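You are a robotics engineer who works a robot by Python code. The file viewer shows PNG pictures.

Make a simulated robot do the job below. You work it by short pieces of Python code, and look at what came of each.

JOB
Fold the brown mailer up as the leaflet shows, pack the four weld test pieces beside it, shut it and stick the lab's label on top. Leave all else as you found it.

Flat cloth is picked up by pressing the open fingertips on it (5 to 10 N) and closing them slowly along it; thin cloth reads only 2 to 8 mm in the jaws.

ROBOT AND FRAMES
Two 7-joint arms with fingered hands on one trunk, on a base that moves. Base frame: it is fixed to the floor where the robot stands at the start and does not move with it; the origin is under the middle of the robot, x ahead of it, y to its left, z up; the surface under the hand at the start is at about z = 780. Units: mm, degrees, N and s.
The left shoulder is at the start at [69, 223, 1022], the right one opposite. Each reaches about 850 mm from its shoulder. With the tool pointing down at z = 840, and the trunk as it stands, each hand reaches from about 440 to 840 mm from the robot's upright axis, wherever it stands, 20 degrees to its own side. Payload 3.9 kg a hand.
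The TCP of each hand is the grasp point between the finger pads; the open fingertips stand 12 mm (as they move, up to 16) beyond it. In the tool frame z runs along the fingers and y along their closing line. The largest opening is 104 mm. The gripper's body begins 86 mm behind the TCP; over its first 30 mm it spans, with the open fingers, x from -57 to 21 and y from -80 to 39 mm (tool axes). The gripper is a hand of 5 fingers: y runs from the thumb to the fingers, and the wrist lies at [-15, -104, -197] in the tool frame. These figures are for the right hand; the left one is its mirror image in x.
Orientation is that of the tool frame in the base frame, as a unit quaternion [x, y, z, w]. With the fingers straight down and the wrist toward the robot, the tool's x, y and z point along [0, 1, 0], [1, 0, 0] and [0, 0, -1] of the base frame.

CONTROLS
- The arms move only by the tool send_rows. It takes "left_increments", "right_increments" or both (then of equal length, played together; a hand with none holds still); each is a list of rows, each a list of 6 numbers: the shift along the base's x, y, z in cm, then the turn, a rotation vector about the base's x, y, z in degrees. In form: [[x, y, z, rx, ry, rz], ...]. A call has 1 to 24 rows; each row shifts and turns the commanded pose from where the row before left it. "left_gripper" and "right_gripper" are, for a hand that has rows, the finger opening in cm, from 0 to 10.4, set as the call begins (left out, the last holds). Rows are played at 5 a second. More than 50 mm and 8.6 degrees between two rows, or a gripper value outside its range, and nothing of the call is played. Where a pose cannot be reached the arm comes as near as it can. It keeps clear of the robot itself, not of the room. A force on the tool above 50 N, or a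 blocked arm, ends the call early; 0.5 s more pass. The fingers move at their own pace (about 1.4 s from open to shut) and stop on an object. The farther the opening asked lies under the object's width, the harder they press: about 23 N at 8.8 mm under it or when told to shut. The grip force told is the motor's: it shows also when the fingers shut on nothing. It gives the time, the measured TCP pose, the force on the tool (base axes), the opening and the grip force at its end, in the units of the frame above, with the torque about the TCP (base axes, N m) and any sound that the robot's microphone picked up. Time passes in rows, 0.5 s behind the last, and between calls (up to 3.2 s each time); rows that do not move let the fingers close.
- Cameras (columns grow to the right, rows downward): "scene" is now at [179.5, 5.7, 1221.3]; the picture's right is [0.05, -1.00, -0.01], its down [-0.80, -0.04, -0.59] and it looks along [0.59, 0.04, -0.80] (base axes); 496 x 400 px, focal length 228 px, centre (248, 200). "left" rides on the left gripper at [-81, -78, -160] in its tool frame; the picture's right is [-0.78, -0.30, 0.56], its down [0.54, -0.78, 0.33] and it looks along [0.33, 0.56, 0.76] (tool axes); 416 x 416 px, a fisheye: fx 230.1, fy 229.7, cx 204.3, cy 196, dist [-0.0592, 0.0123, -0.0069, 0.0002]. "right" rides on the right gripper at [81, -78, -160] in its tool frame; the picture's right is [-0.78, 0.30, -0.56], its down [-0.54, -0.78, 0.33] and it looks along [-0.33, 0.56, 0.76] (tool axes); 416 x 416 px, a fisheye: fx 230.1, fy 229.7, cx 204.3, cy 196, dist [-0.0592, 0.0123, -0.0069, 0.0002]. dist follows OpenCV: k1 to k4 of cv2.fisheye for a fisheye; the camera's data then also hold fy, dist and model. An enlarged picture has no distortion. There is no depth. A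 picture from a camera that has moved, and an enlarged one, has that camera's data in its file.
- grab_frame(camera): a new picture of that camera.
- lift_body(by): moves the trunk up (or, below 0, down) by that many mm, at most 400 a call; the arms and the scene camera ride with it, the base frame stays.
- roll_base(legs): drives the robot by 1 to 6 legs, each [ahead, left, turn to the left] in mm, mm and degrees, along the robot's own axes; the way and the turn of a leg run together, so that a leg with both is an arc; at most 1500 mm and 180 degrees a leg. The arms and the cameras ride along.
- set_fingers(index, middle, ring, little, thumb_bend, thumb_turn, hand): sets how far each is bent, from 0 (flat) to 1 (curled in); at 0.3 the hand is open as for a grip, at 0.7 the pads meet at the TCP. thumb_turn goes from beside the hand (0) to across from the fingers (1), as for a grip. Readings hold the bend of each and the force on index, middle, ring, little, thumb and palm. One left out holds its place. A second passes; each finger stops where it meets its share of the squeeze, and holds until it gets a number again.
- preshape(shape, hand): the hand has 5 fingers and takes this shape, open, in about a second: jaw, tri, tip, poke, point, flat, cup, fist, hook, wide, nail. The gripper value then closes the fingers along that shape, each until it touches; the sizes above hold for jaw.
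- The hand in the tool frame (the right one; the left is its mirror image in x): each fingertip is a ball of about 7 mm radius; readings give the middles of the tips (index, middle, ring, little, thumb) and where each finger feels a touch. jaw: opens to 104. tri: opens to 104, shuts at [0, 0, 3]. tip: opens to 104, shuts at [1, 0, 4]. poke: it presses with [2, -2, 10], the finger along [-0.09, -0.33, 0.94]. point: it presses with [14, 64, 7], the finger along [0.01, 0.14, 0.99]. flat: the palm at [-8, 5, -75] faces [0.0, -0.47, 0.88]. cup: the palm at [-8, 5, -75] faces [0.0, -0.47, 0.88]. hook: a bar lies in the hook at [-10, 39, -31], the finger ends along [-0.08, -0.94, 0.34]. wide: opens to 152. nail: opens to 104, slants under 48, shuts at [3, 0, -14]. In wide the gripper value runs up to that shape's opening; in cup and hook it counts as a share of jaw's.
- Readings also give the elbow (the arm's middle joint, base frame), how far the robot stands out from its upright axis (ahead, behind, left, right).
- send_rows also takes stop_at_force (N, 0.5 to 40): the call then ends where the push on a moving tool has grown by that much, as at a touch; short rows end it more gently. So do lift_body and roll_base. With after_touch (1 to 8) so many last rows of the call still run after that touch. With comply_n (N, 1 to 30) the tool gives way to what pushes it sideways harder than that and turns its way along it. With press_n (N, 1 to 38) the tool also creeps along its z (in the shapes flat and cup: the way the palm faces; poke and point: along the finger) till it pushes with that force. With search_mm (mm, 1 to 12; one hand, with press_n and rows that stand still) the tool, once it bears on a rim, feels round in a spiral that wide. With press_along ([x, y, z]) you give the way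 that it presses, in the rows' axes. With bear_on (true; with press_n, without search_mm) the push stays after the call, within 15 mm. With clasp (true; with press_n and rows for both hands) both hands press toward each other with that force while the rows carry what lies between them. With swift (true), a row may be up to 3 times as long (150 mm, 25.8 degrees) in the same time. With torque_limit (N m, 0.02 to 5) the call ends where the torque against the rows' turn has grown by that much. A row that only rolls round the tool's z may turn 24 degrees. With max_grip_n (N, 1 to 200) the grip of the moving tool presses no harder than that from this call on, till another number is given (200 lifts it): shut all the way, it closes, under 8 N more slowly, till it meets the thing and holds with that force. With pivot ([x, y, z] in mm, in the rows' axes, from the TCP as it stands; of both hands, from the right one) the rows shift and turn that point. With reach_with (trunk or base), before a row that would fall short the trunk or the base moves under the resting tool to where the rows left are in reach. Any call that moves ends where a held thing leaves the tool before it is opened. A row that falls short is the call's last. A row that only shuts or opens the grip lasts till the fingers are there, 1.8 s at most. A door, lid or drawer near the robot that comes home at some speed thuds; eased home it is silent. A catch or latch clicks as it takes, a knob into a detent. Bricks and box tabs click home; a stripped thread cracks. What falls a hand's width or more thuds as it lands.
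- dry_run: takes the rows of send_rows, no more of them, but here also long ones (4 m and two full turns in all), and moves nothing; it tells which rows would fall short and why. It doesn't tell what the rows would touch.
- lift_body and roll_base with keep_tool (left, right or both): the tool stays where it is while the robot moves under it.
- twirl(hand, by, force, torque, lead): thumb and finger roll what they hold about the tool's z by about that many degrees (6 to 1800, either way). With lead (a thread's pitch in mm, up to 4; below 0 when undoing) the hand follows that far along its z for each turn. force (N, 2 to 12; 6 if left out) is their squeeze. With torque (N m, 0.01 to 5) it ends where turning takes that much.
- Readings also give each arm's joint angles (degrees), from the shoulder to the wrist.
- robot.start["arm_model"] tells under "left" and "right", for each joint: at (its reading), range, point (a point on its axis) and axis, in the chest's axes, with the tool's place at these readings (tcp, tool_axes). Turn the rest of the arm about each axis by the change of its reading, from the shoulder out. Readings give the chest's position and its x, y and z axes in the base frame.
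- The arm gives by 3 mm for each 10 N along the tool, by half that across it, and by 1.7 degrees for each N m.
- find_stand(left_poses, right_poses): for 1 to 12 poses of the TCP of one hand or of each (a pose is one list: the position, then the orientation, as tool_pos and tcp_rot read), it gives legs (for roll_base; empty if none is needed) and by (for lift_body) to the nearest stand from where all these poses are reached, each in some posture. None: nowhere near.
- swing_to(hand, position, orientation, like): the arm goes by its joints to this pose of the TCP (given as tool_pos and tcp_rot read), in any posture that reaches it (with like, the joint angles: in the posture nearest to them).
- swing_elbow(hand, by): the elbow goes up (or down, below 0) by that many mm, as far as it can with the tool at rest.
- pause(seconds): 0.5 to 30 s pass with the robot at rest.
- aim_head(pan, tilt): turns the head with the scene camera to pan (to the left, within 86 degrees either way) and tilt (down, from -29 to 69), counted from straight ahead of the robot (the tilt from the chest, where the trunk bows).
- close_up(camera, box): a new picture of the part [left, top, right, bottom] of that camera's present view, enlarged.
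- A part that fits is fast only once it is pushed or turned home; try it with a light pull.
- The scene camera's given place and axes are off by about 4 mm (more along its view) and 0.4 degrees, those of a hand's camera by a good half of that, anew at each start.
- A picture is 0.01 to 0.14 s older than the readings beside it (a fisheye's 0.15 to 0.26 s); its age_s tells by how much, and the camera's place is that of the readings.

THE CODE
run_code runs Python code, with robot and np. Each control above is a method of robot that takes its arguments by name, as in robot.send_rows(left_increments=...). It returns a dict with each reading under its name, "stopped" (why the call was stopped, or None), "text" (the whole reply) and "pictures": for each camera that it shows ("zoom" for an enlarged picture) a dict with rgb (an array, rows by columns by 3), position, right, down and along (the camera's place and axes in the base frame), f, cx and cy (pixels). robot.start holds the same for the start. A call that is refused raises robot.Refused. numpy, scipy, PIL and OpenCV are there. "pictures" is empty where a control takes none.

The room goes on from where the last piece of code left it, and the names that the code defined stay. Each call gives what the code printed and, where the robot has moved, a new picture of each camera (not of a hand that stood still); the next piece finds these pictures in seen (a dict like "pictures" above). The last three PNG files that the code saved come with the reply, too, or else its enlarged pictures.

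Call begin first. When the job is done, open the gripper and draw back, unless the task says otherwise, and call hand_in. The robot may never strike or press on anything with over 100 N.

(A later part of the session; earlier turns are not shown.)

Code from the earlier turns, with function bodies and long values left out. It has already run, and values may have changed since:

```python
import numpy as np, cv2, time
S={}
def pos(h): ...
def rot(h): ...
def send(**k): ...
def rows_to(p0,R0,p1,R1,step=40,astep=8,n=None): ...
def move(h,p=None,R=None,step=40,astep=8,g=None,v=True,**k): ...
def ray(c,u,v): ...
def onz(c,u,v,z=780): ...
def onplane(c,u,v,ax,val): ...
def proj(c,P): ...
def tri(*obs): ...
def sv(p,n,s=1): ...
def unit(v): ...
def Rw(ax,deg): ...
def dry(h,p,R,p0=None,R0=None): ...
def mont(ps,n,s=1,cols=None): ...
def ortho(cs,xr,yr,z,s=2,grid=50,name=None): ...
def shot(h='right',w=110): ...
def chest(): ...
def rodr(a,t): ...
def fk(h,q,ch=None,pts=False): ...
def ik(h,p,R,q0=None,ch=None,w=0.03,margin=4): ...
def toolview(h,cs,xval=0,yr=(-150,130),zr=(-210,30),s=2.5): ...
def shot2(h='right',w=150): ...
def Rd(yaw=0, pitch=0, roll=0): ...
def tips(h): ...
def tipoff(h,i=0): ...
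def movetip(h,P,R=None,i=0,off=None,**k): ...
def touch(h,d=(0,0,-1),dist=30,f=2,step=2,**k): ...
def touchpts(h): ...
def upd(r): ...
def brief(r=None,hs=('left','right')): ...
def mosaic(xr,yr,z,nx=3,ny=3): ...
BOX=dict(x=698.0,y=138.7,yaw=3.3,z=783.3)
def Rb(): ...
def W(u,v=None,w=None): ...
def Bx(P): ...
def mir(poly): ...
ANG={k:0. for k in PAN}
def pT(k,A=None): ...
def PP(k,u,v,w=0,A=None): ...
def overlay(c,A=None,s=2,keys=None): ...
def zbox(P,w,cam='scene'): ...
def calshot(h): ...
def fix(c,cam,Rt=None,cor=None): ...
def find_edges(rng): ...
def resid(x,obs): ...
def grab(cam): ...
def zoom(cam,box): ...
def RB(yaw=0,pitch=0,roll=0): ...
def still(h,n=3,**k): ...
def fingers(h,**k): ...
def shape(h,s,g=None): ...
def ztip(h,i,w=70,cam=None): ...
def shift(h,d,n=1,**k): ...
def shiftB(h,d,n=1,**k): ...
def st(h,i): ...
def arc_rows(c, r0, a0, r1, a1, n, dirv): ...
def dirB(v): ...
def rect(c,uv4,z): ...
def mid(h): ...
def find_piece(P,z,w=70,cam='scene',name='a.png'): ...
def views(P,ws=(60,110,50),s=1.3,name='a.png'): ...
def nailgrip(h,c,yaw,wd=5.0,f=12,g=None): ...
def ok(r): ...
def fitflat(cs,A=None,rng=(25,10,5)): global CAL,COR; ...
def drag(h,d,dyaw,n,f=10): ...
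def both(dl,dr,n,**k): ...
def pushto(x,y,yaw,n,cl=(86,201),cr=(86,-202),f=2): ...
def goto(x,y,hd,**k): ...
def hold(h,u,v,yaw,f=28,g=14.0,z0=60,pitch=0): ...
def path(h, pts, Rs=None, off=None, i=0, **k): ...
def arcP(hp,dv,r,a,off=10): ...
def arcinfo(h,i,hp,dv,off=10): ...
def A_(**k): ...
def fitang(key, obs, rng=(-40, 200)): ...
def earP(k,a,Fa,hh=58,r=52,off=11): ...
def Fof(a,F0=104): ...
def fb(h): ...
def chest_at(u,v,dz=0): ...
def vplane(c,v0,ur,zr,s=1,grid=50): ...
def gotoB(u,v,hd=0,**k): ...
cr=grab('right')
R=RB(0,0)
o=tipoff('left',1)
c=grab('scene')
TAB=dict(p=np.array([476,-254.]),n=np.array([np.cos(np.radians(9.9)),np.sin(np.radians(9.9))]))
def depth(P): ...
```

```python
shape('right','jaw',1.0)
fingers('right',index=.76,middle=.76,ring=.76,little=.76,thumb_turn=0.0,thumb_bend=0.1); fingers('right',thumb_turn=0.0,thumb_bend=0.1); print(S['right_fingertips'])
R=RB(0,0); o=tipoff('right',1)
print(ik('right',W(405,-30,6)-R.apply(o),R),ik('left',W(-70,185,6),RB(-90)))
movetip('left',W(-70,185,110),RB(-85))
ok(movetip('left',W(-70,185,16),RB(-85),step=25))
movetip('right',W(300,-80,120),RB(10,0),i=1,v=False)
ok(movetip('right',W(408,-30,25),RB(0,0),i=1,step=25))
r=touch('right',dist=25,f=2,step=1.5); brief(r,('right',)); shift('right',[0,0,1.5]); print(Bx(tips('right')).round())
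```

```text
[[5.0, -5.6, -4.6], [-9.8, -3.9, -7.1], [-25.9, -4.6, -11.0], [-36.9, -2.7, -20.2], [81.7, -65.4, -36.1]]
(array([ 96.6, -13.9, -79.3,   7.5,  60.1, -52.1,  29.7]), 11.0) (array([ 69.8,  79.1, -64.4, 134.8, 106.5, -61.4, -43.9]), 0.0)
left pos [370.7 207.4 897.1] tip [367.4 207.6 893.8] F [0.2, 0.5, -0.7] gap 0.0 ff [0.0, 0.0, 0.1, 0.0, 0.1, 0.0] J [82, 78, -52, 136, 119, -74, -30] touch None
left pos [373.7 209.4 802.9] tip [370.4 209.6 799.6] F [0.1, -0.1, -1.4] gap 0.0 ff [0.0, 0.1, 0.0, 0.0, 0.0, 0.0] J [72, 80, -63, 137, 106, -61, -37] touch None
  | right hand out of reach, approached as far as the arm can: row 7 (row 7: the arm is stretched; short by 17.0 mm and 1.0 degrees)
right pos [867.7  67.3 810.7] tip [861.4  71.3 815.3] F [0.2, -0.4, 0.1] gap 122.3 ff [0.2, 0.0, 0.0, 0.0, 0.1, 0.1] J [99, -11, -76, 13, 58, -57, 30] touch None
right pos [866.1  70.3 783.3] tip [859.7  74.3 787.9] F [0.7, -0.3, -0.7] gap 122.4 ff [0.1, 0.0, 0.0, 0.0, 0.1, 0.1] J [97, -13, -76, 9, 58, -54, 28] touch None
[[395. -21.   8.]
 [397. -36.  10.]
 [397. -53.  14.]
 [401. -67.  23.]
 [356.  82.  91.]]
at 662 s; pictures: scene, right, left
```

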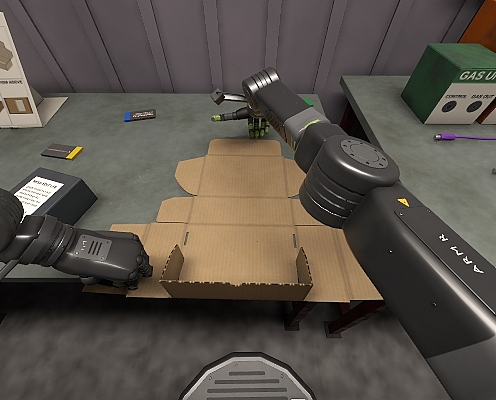

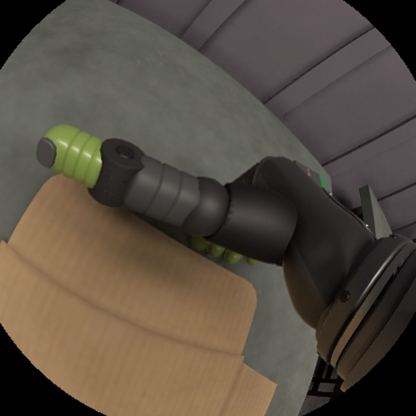

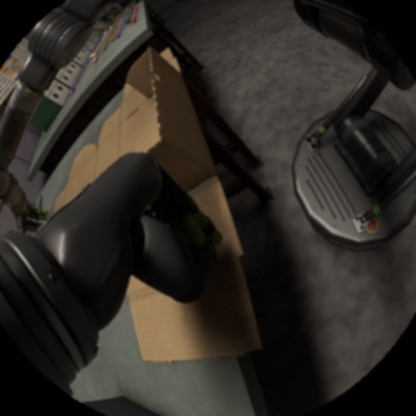

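```python
shift('right',[0,0,12],2)
r=upd(robot.roll_base(legs=[[10,35,7]],keep_tool='both')); brief(r)
ok(movetip('right',W(407,-35,22),RB(0,0),i=1,step=10))
r=touch('right',dist=25,f=2,step=1.5); shift('right',[0,0,1.5]); print(Bx(tips('right')).round())
r=touch('left',dist=14,f=1.5,step=1); fb('left')
for k in range(3):
    shift('left',[0,0,-3],2); fb('left')
mont([zbox(W(380,-30,10),80),zbox(W(300,-30,10),120,'left')],'a.png',1.6)
```

```text
left pos [373.8 207.7 803.1] tip [370.4 207.9 799.8] F [0.2, 0.1, 1.2] gap 0.0 ff [0.0, 0.0, 0.1, 0.1, 0.0, 0.0] J [75, 62, -65, 134, 98, -66, -27] touch None
right pos [866.   66.4 796.7] tip [859.7  70.4 801.3] F [0.3, 0.4, -0.8] gap 122.4 ff [0.1, 0.0, 0.0, 0.0, 0.1, 0.0] J [95, 18, -81, 52, 54, -65, 47] touch None
right pos [875.5  72.6 799. ] tip [869.2  76.7 803.6] F [-1.0, 0.0, -0.9] gap 122.4 ff [0.1, 0.1, 0.0, 0.1, 0.0, 0.0] J [96, 14, -80, 46, 55, -64, 45] touch None
[[404. -20.   7.]
 [407. -34.   7.]
 [406. -51.  11.]
 [410. -65.  21.]
 [368.  84.  88.]]
tip [-67.3 184.8   7.3] F [-0.6  0.5  1.5] ff [1.7, 0.1, 0.0, 0.1, 0.0, 0.1]
tip [-65.7 184.8   7.3] F [-0.   0.5  4.4] ff [5.4, 0.1, 0.0, 0.0, 0.0, 0.0]
tip [-68.3 183.9   4.5] F [-0.2 -0.2  6.8] ff [7.1, 0.0, 0.0, 0.1, 0.0, 0.0]
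tip [-66.3 184.4   2.1] F [-1.2  0.1 10.4] ff [10.5, 0.0, 0.1, 0.1, 0.0, 0.0]
at 677 s; pictures: scene, right, left, a.png
```

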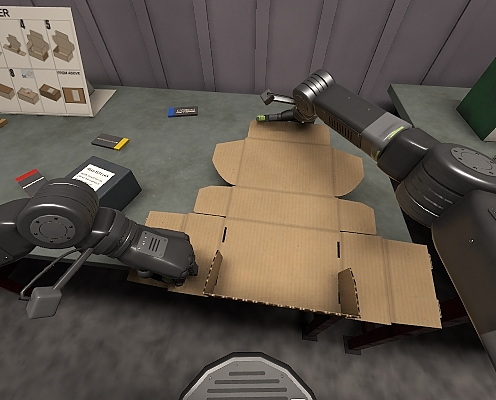

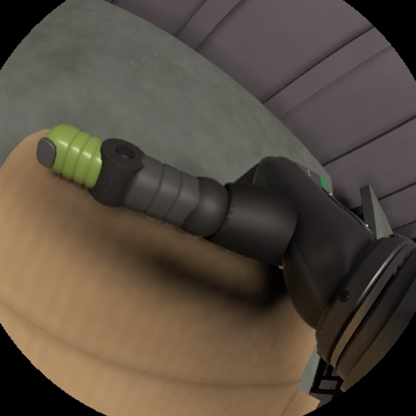

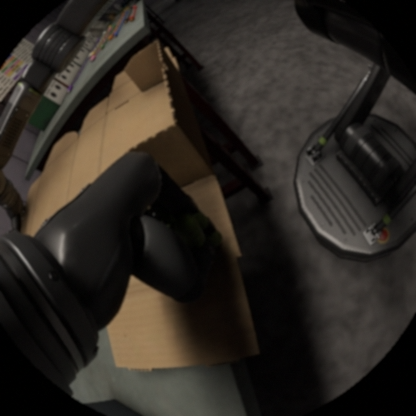

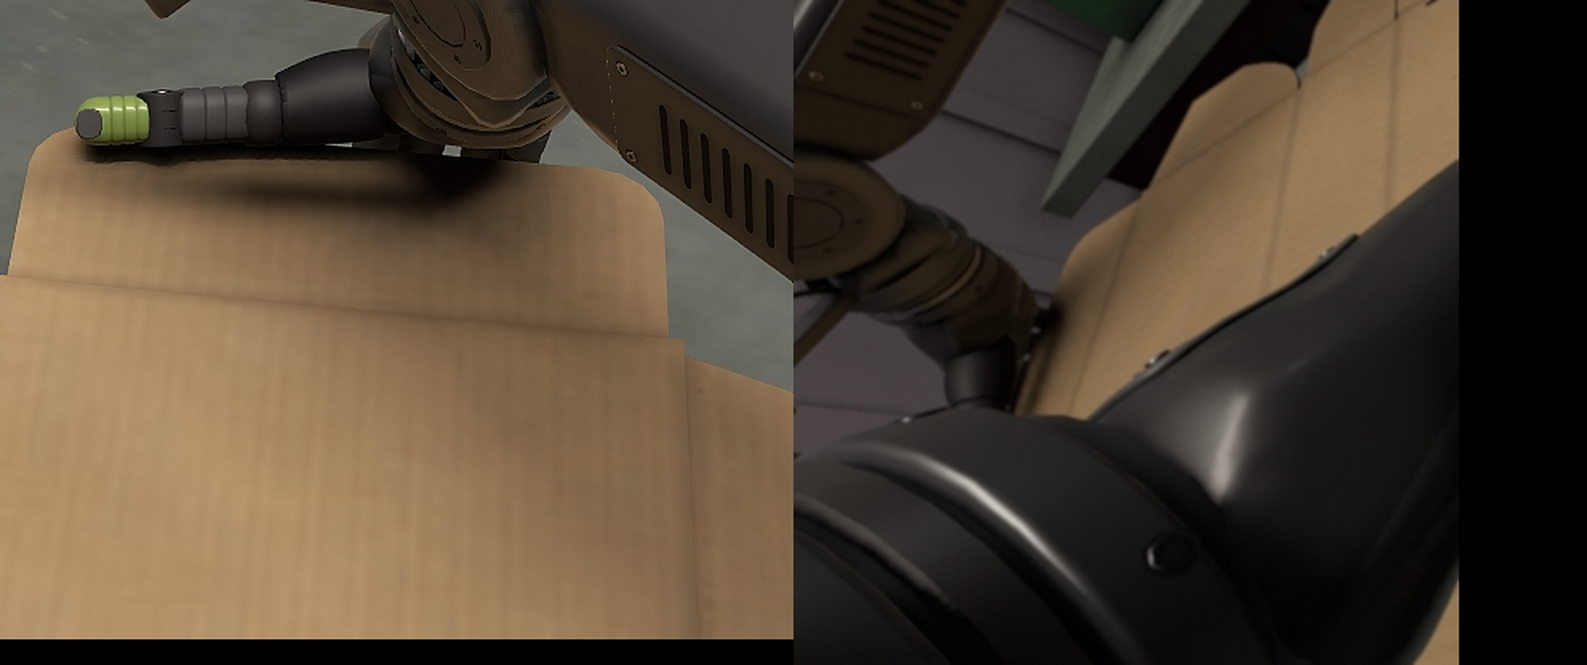

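```python
shift('left',[0,0,3.5],2); fb('left')
mont([zbox(W(380,-30,10),80),zbox(W(380,0,10),160,'right')],'b.png',1.6)
r=shiftB('right',[-32,0,0],8); fb('right'); fb('left')
shift('left',[0,0,10],6); fb('left'); fb('right')
mont([zbox(W(380,-30,10),80),zbox(W(380,0,10),160,'right')],'a.png',1.6)
```

```text
tip [-66.4 184.6   4.5] F [-2.4  0.7  5.2] ff [6.7, 0.1, 0.0, 0.1, 0.1, 0.0]
tip [372.6 -18.7   5.7] F [ 1.9 -0.4 -0.7] ff [0.2, 0.1, 0.1, 1.0, 0.0, 0.0]
tip [-66.  184.9   4.3] F [-1.7  2.1  5.2] ff [5.0, 0.0, 0.1, 0.0, 0.0, 0.0]
tip [-67.3 181.9  12.7] F [ 1.   0.5 -1. ] ff [0.0, 0.1, 0.0, 0.0, 0.0, 0.0]
tip [372.7 -18.7   5.4] F [-0.1  0.5  0.6] ff [0.0, 0.0, 0.0, 0.0, 0.0, 0.1]
at 683 s; pictures: scene, right, left, b.png, a.png
```

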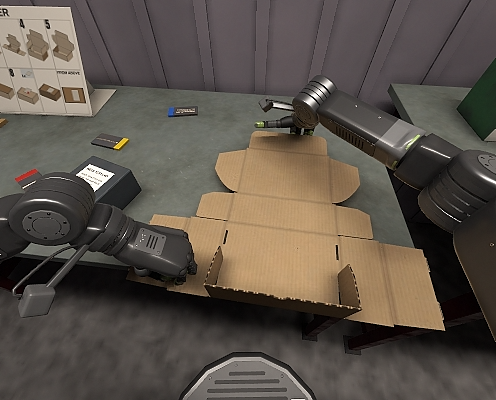

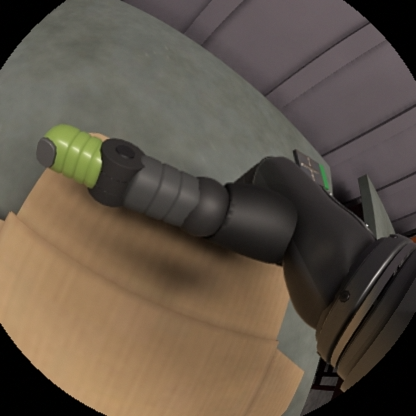

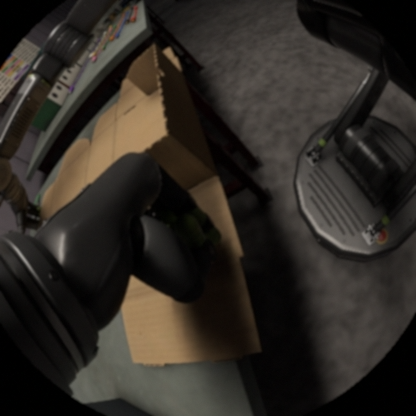

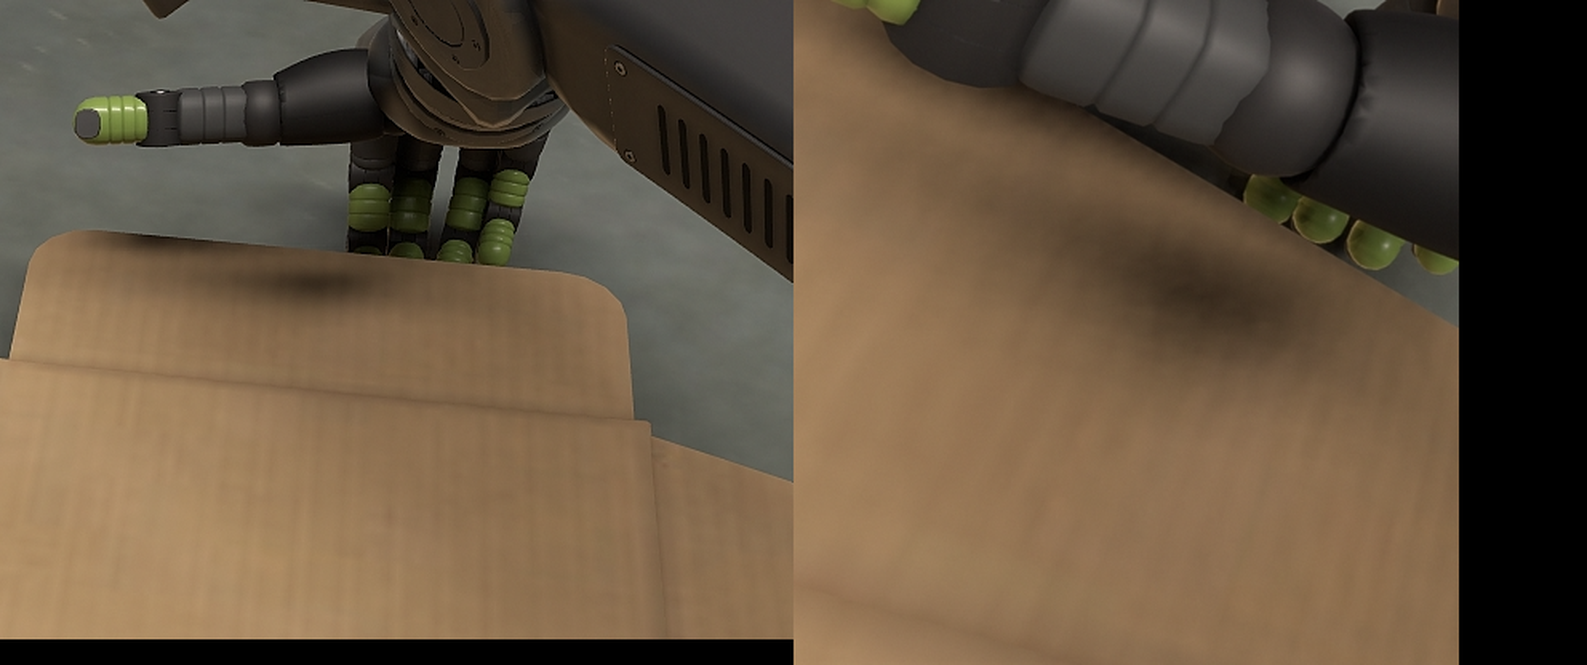

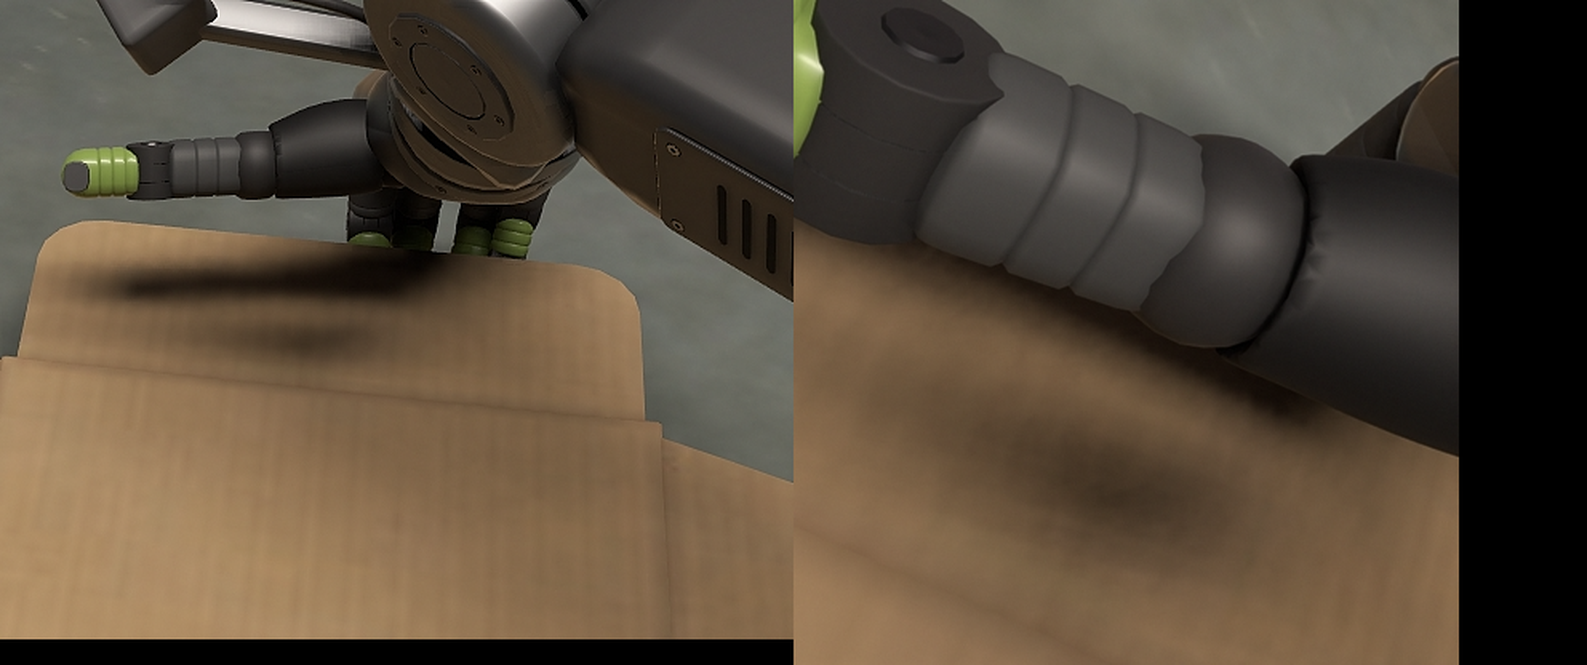

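```python
fingers('right',little=0.4); fingers('right',little=0.4)
shift('left',[0,0,130],5)
shape('left','wide',11.5)
fitflat(mosaic((380,620),(-280,330),783.3,1,3)[1:],A=[3,4,5,6],rng=(12,5)); print(depth(W(0,0,0)))
hold('left',15,0,-88,f=24,z0=140)
ANG.update(B=3)
print(Bx(tips('right')).round())
mont([overlay(zbox(W(200,0,0),260)),overlay(grab('right'))],'a.png')
```

```text
41 1.66 {'x': 464.0048405140804, 'y': 34.385565241643604, 'yaw': 8.265150252180318, 'z': 783.3}
37.76532728727144
left pos [474.7  35.3 788.1] tip [479.7 -25.4 788. ] F [-0.6, 5.0, 24.6] gap 116.7 ff [1.1, 12.2, 0.0, 0.0, 10.8, 0.1] J [84, 23, -78, 114, 83, -63, -11] touch [array([479.9, -24.9, 781.7]), array([495. , -31.4, 782.3]), None, None, array([458.9, 104.5, 781.9])]
[[376. -16.   5.]
 [377. -31.   8.]
 [376. -48.  12.]
 [428. -64.  15.]
 [337.  88.  88.]]
at 697 s; pictures: scene, left, a.png
```

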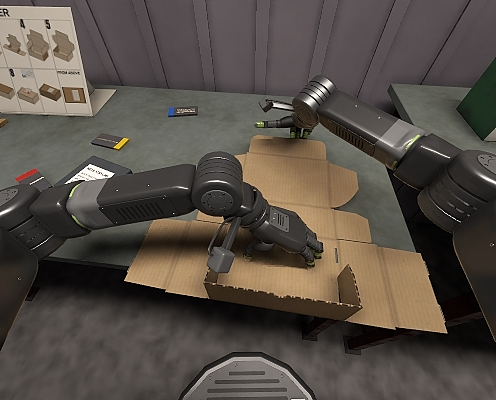

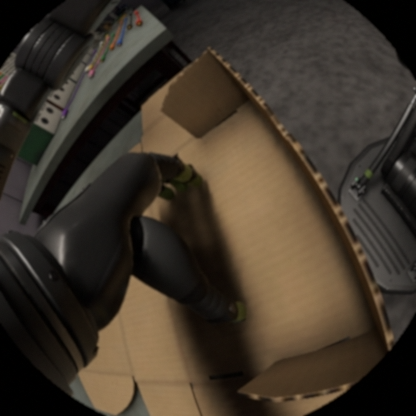

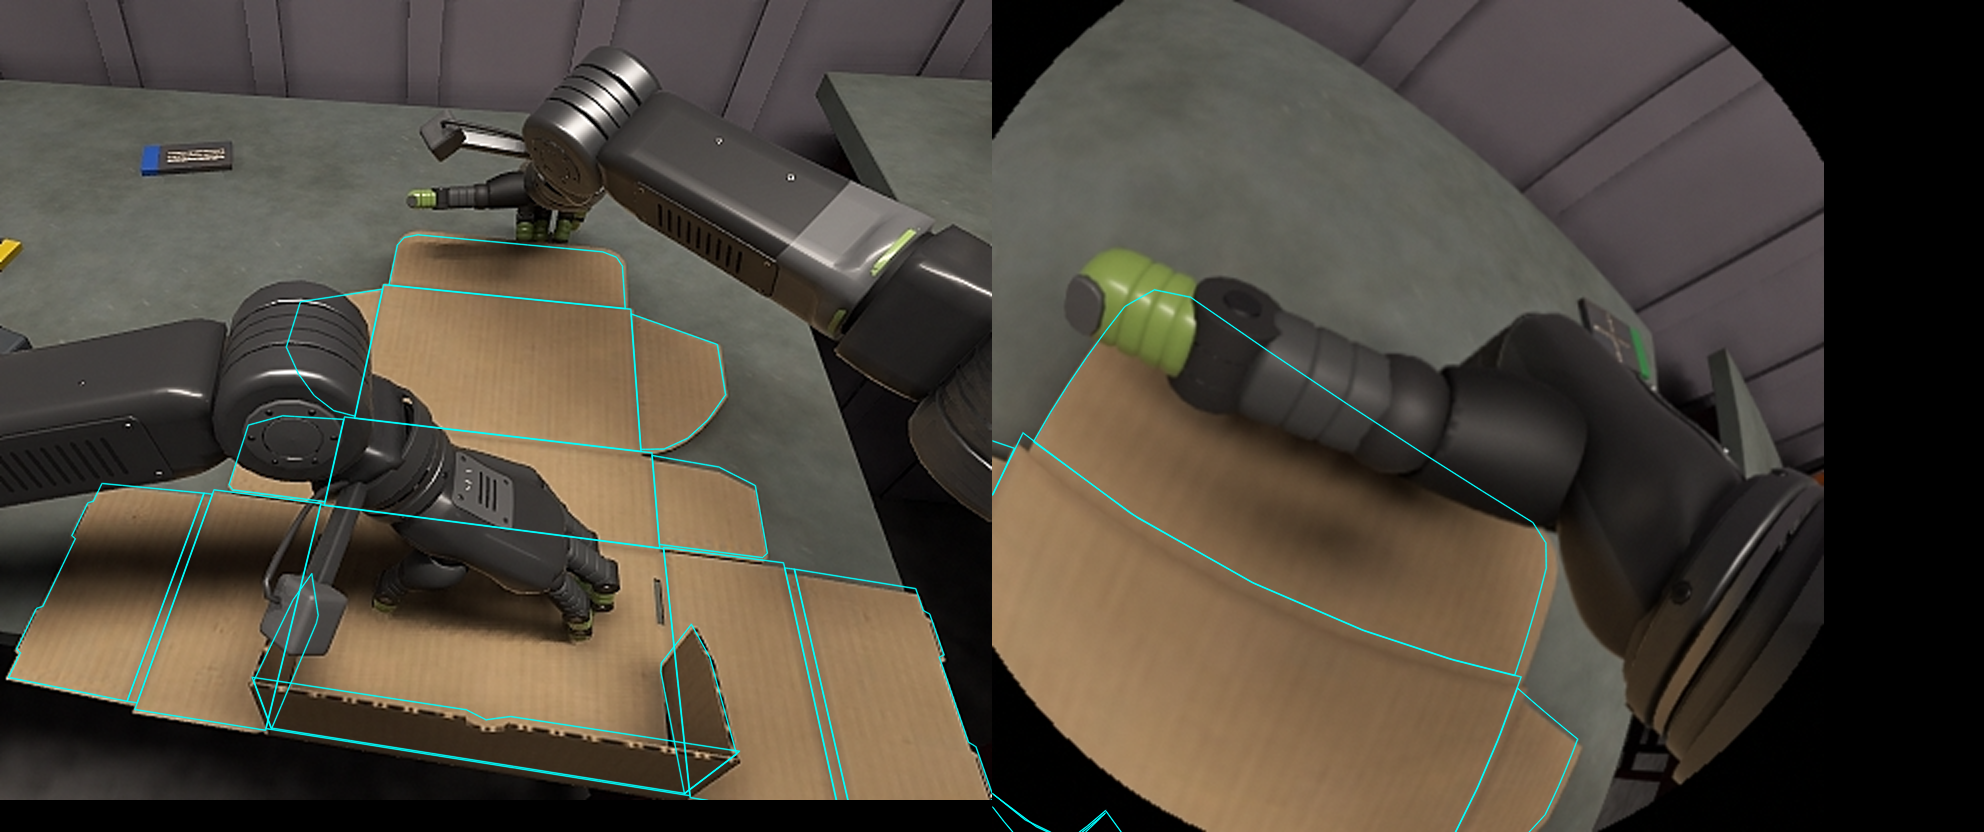

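```python
HB=np.array([79.6,-31,-1.]); DB=(1,0,0)
def pit(a): return np.interp(a,[0,30,90],[0,0,22])
for a in (30,60,88): print(ik('right',arcP(HB,DB,294,a,12)-RB(8,pit(a)).apply(tipoff('right',1)),RB(8,pit(a))))
for a0,a1 in((4,14),(14,26),(26,40),(40,55)):
    aa=np.linspace(a0,a1,6)[1:]
    ok(path('right',[arcP(HB,DB,294,a,12) for a in aa],Rs=[RB(0,pit(a)) for a in aa],i=1)); upd(robot.pause(seconds=.5)); a=arcinfo('right',1,HB,DB,12)
ANG.update(B=a-10,L=13,T=3)
mont([overlay(grab('scene')),overlay(grab('right'))],'a.png')
```

```text
(array([102.8,  25.5, -75.7,  71.3,  59.7, -78.2,  45.9]), 0.0)
(array([111.7,  34. , -71.2, 100.6,  58.6, -92. ,  61.6]), 0.0)
(array([ 119.5,   35.3,  -65.5,  127.2,   62.6, -108.4,   81.1]), 0.0)
ang 14.0 r 293.8 M 127 Nmm F [ 0.2  0.7 -0.4] ff [0.4, 0.1, 0.5, 0.0, 0.0, 0.1]
ang 25.9 r 294.5 M 420 Nmm F [ 1.  -0.5 -1.1] ff [0.4, 0.4, 0.1, 0.0, 0.1, 0.0]
ang 40.4 r 294.5 M 401 Nmm F [ 1.4  0.2 -0.6] ff [0.0, 0.0, 1.0, 0.0, 0.1, 0.0]
ang 55.3 r 294.5 M 383 Nmm F [ 1.3 -0.6 -0.4] ff [0.0, 0.1, 1.0, 0.0, 0.1, 0.0]
at 705 s; pictures: scene, right, a.png
```

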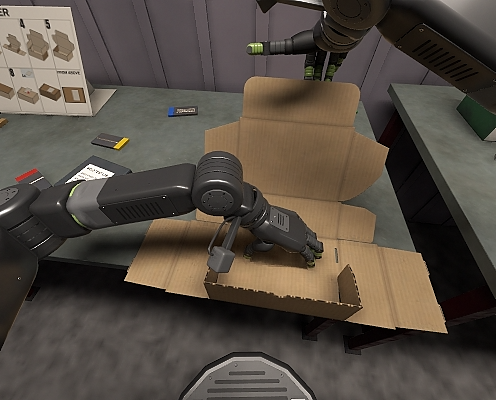

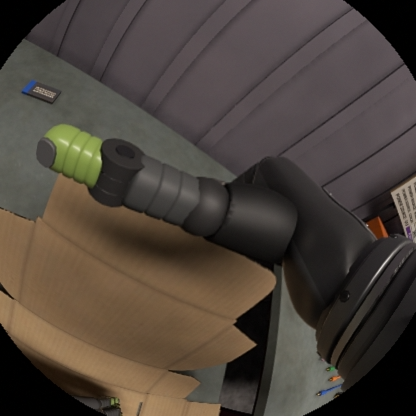

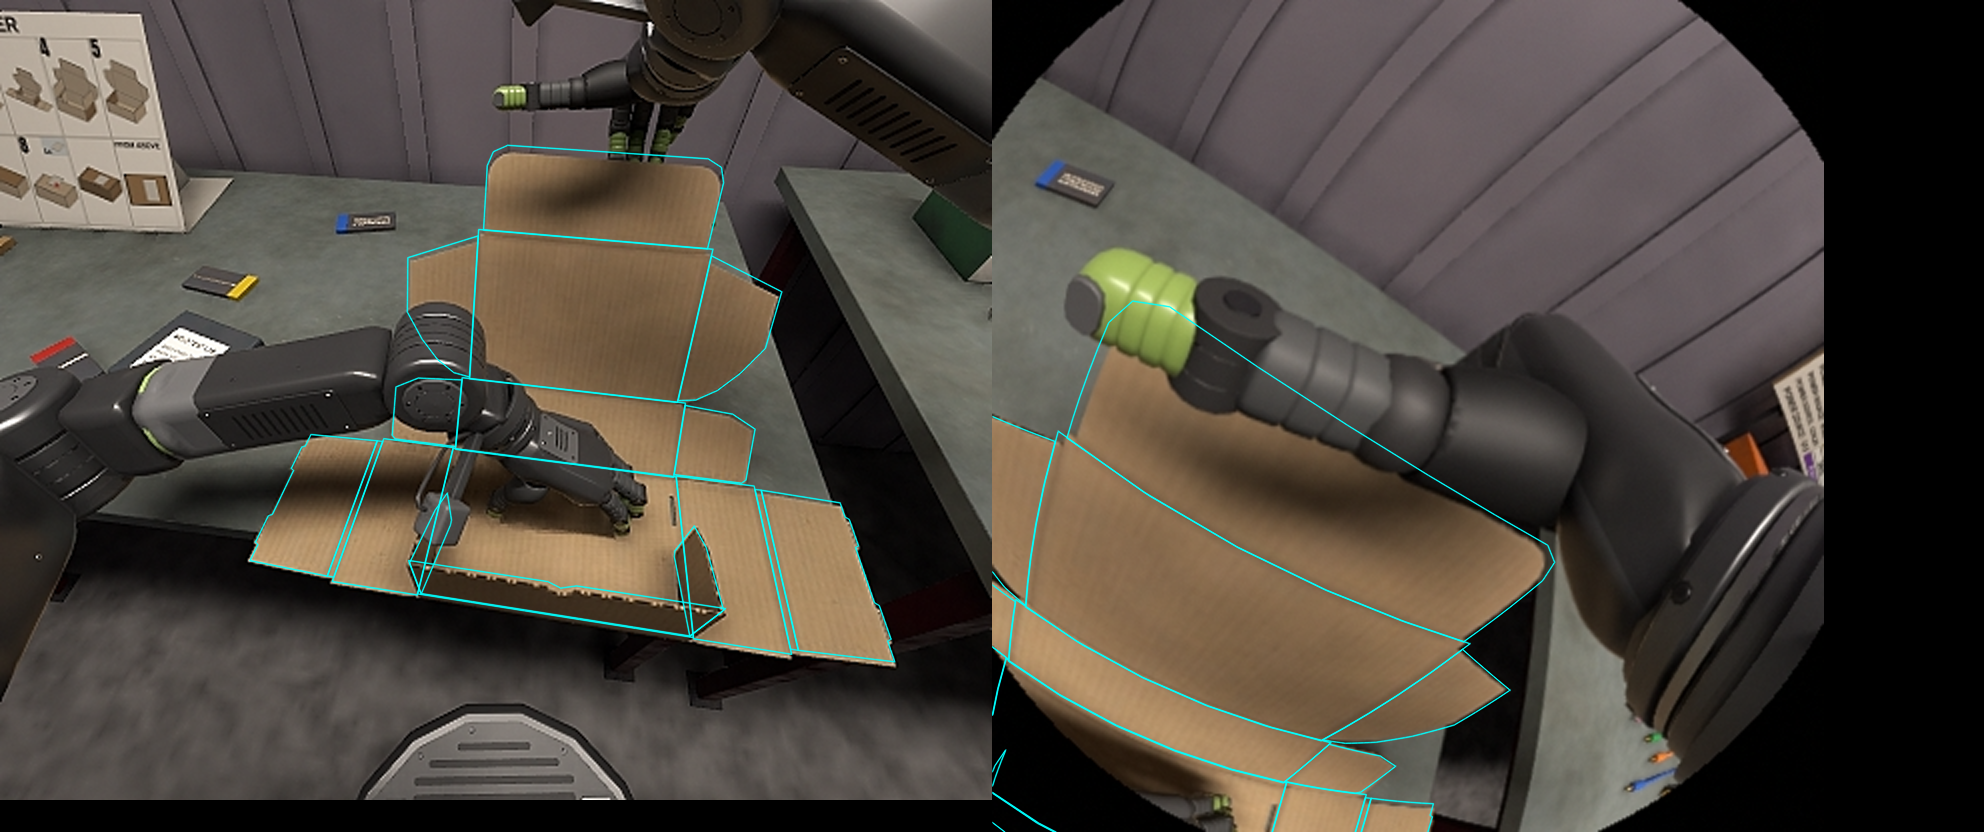

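```python
for a0,a1 in((55,72),(72,90)):
    aa=np.linspace(a0,a1,6)[1:]
    ok(path('right',[arcP(HB,DB,292,a,12) for a in aa],Rs=[RB(5,pit(a)) for a in aa],i=1)); upd(robot.pause(seconds=.5)); a=arcinfo('right',1,HB,DB,12)
ANG.update(B=a-10,L=11,T=3); brief(None,('left',))
i1=overlay(grab('scene'))
aa=np.linspace(90,25,14)[1:]
ok(path('right',[arcP(HB,DB,292+max(0,45-a),a,12) for a in aa],Rs=[RB(5,pit(a)) for a in aa],i=1)); a=arcinfo('right',1,HB,DB,12)
ANG.update(B=40,L=-2,T=0)
mont([i1,overlay(grab('scene'))],'a.png')
```

```text
ang 71.9 r 290.4 M 442 Nmm F [ 1.5 -0.  -0.3] ff [0.9, 0.0, 0.0, 0.1, 0.0, 0.0]
ang 90.2 r 291.9 M 225 Nmm F [0.8 0.6 0.6] ff [0.8, 0.0, 0.0, 0.0, 0.1, 0.1]
left pos [475.   34.9 788.4] tip [479.8 -25.8 788.2] F [-1.4, 4.7, 24.5] gap 115.4 ff [2.0, 11.2, 0.0, 0.0, 11.6, 0.1] J [84, 23, -78, 113, 83, -63, -11] touch [array([479.5, -25.6, 782.6]), array([494.5, -31.7, 782.1]), None, None, array([460.1, 104. , 781.9])]
ang 24.8 r 311.5 M -58 Nmm F [-0.7 -0.1 -0.1] ff [0.0, 0.0, 0.1, 0.0, 0.1, 0.0]
at 713 s; pictures: scene, right, a.png
```

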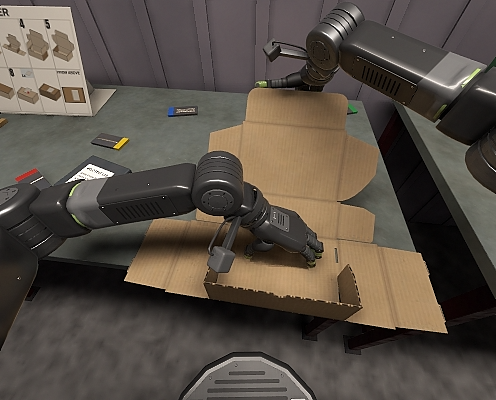

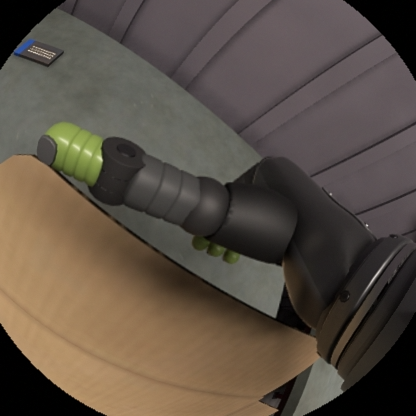

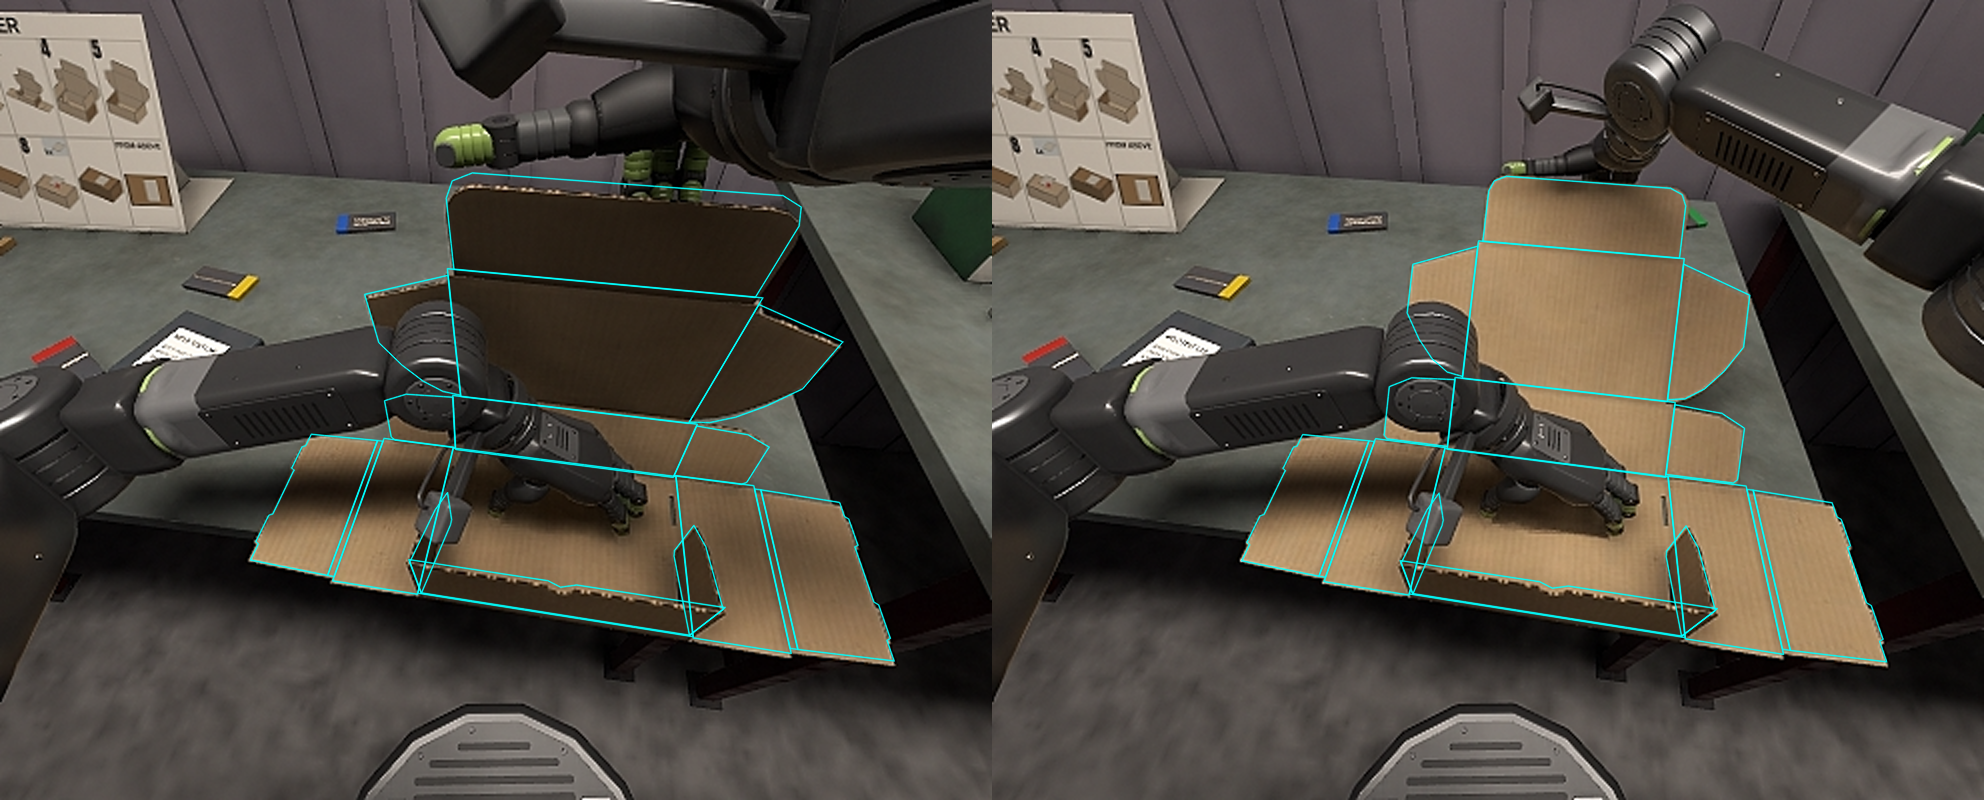

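```python
shift('left',[0,0,125],5)
shape('left','jaw',6.2)
hold('left',-2,246,-85,f=26,z0=140)
aa=np.linspace(25,88,14)[1:]
ok(path('right',[arcP(HB,DB,292+max(0,40-a),a,12) for a in aa],Rs=[RB(5,pit(a)) for a in aa],i=1)); a=arcinfo('right',1,HB,DB,12)
ANG.update(B=79,L=11,T=3)
print(Bx([*S['robot x, y, heading'][:2],0]),S['robot x, y, heading'])
mont([overlay(grab('scene')),overlay(grab('left'))],'a.png')
```

```text
left pos [422.3 275.6 795.4] tip [425.2 237.8 791. ] F [-4.2, 2.2, 27.7] gap 62.7 ff [1.6, 13.3, 0.0, 0.0, 13.4, 0.0] J [76, 64, -65, 120, 106, -68, -44] touch [array([422.6, 234.1, 783.8]), array([439.3, 241.9, 783.4]), None, None, array([407.5, 317.3, 784.9])]
ang 87.7 r 293.9 M 269 Nmm F [ 0.9 -0.6  0. ] ff [0.7, 0.1, 0.1, 0.1, 0.0, 0.1]
[-365.29110569    7.70664862 -783.3       ] [101.4, -10.5, 17.5]
at 729 s; pictures: scene, right, left, a.png
```

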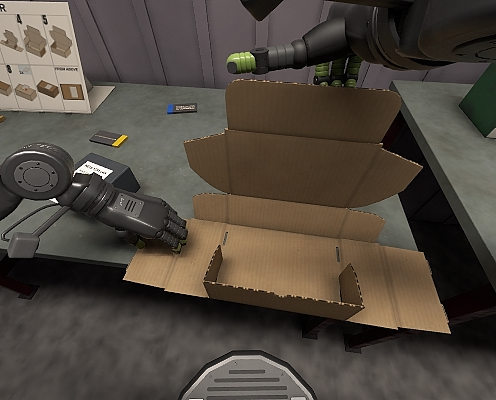

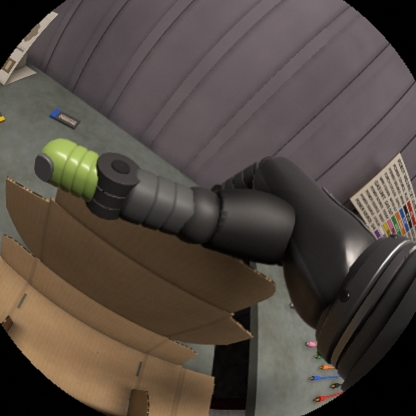

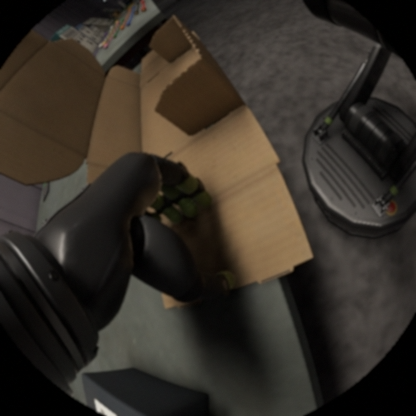

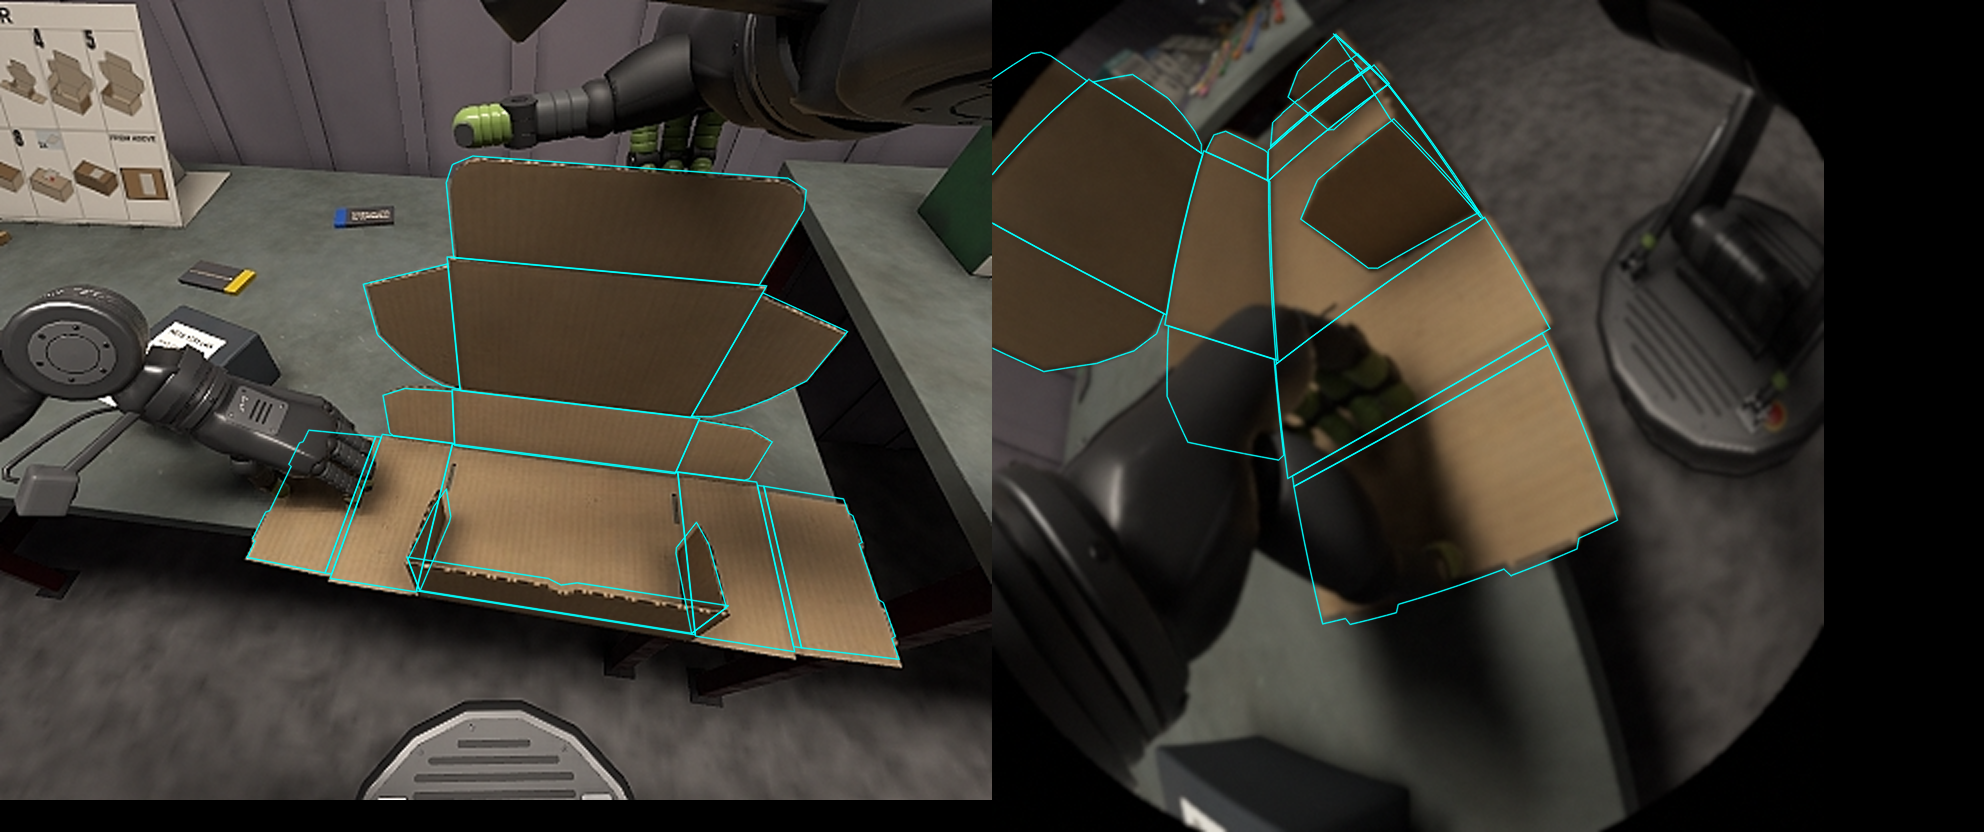

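```python
ch=chest_at(-600,10)
for a,y_,p_ in((88,5,22),(110,15,22),(130,25,18),(150,35,12)):
    R=RB(y_,p_); print(a,ik('right',arcP(HB,DB,290,a,12)-R.apply(tipoff('right',1)),R,ch=ch))
print(ik('left',pos('left'),rot('left'),ch=ch))
P=W(-600,10,0); x0,y0,h0=S['robot x, y, heading']; d=Rw([0,0,1],-h0).apply([P[0]-x0,P[1]-y0,0])
r=upd(robot.roll_base(legs=[[float(d[0]),float(d[1]),0],[0,0,-8]],keep_tool='both')); brief(r); print(Bx([*S['robot x, y, heading'][:2],0]),S['robot x, y, heading'])
upd(robot.aim_head(pan=0,tilt=25))
arcinfo('right',1,HB,DB,12)
mont([overlay(grab('scene')),overlay(grab('left'))],'a.png')
```

```text
88 (array([122.5,  15.6, -87.1,  70.7,  58.9, -67.6,  56.2]), 0.0)
110 (array([123. ,  28.8, -83.7, 100.7,  60.2, -72. ,  62.9]), 0.0)
130 (array([120.3,  36.5, -81.6, 119.7,  63.9, -72.3,  64.9]), 0.0)
150 (array([114.9,  40.8, -84.5, 132.5,  63.5, -68.7,  64.6]), 0.0)
(array([ 85.6,  43.5, -65.2,  68.7, 106.9, -79.9, -64.3]), 0.0)
left pos [423.3 272.3 795.5] tip [424.8 234.7 791. ] F [-3.7, -2.2, 26.2] gap 60.8 ff [7.2, 1.2, 0.0, 0.0, 16.7, 0.0] J [87, 40, -66, 66, 107, -81, -65] touch [array([422.2, 232.2, 784.2]), array([439.6, 238.1, 785. ]), None, None, array([408.3, 311.7, 783.5])]
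right pos [ 576.    26.3 1069.3] tip [ 564.3   28.6 1072.9] F [1.2, 0.1, -1.4] gap 118.8 ff [0.6, 0.1, 0.1, 0.0, 0.1, 0.0] J [123, 17, -87, 70, 60, -68, 55] touch [array([ 559.5,   27.7, 1073.1]), None, None, None, None]
[-607.43221256    8.22081494 -783.3       ] [-138.3, -44.8, 9.0]
ang 87.7 r 292.7 M 80 Nmm F [ 0.2 -0.1 -1.1] ff [0.5, 0.0, 0.1, 0.1, 0.0, 0.1]
at 738 s; pictures: scene, a.png
```

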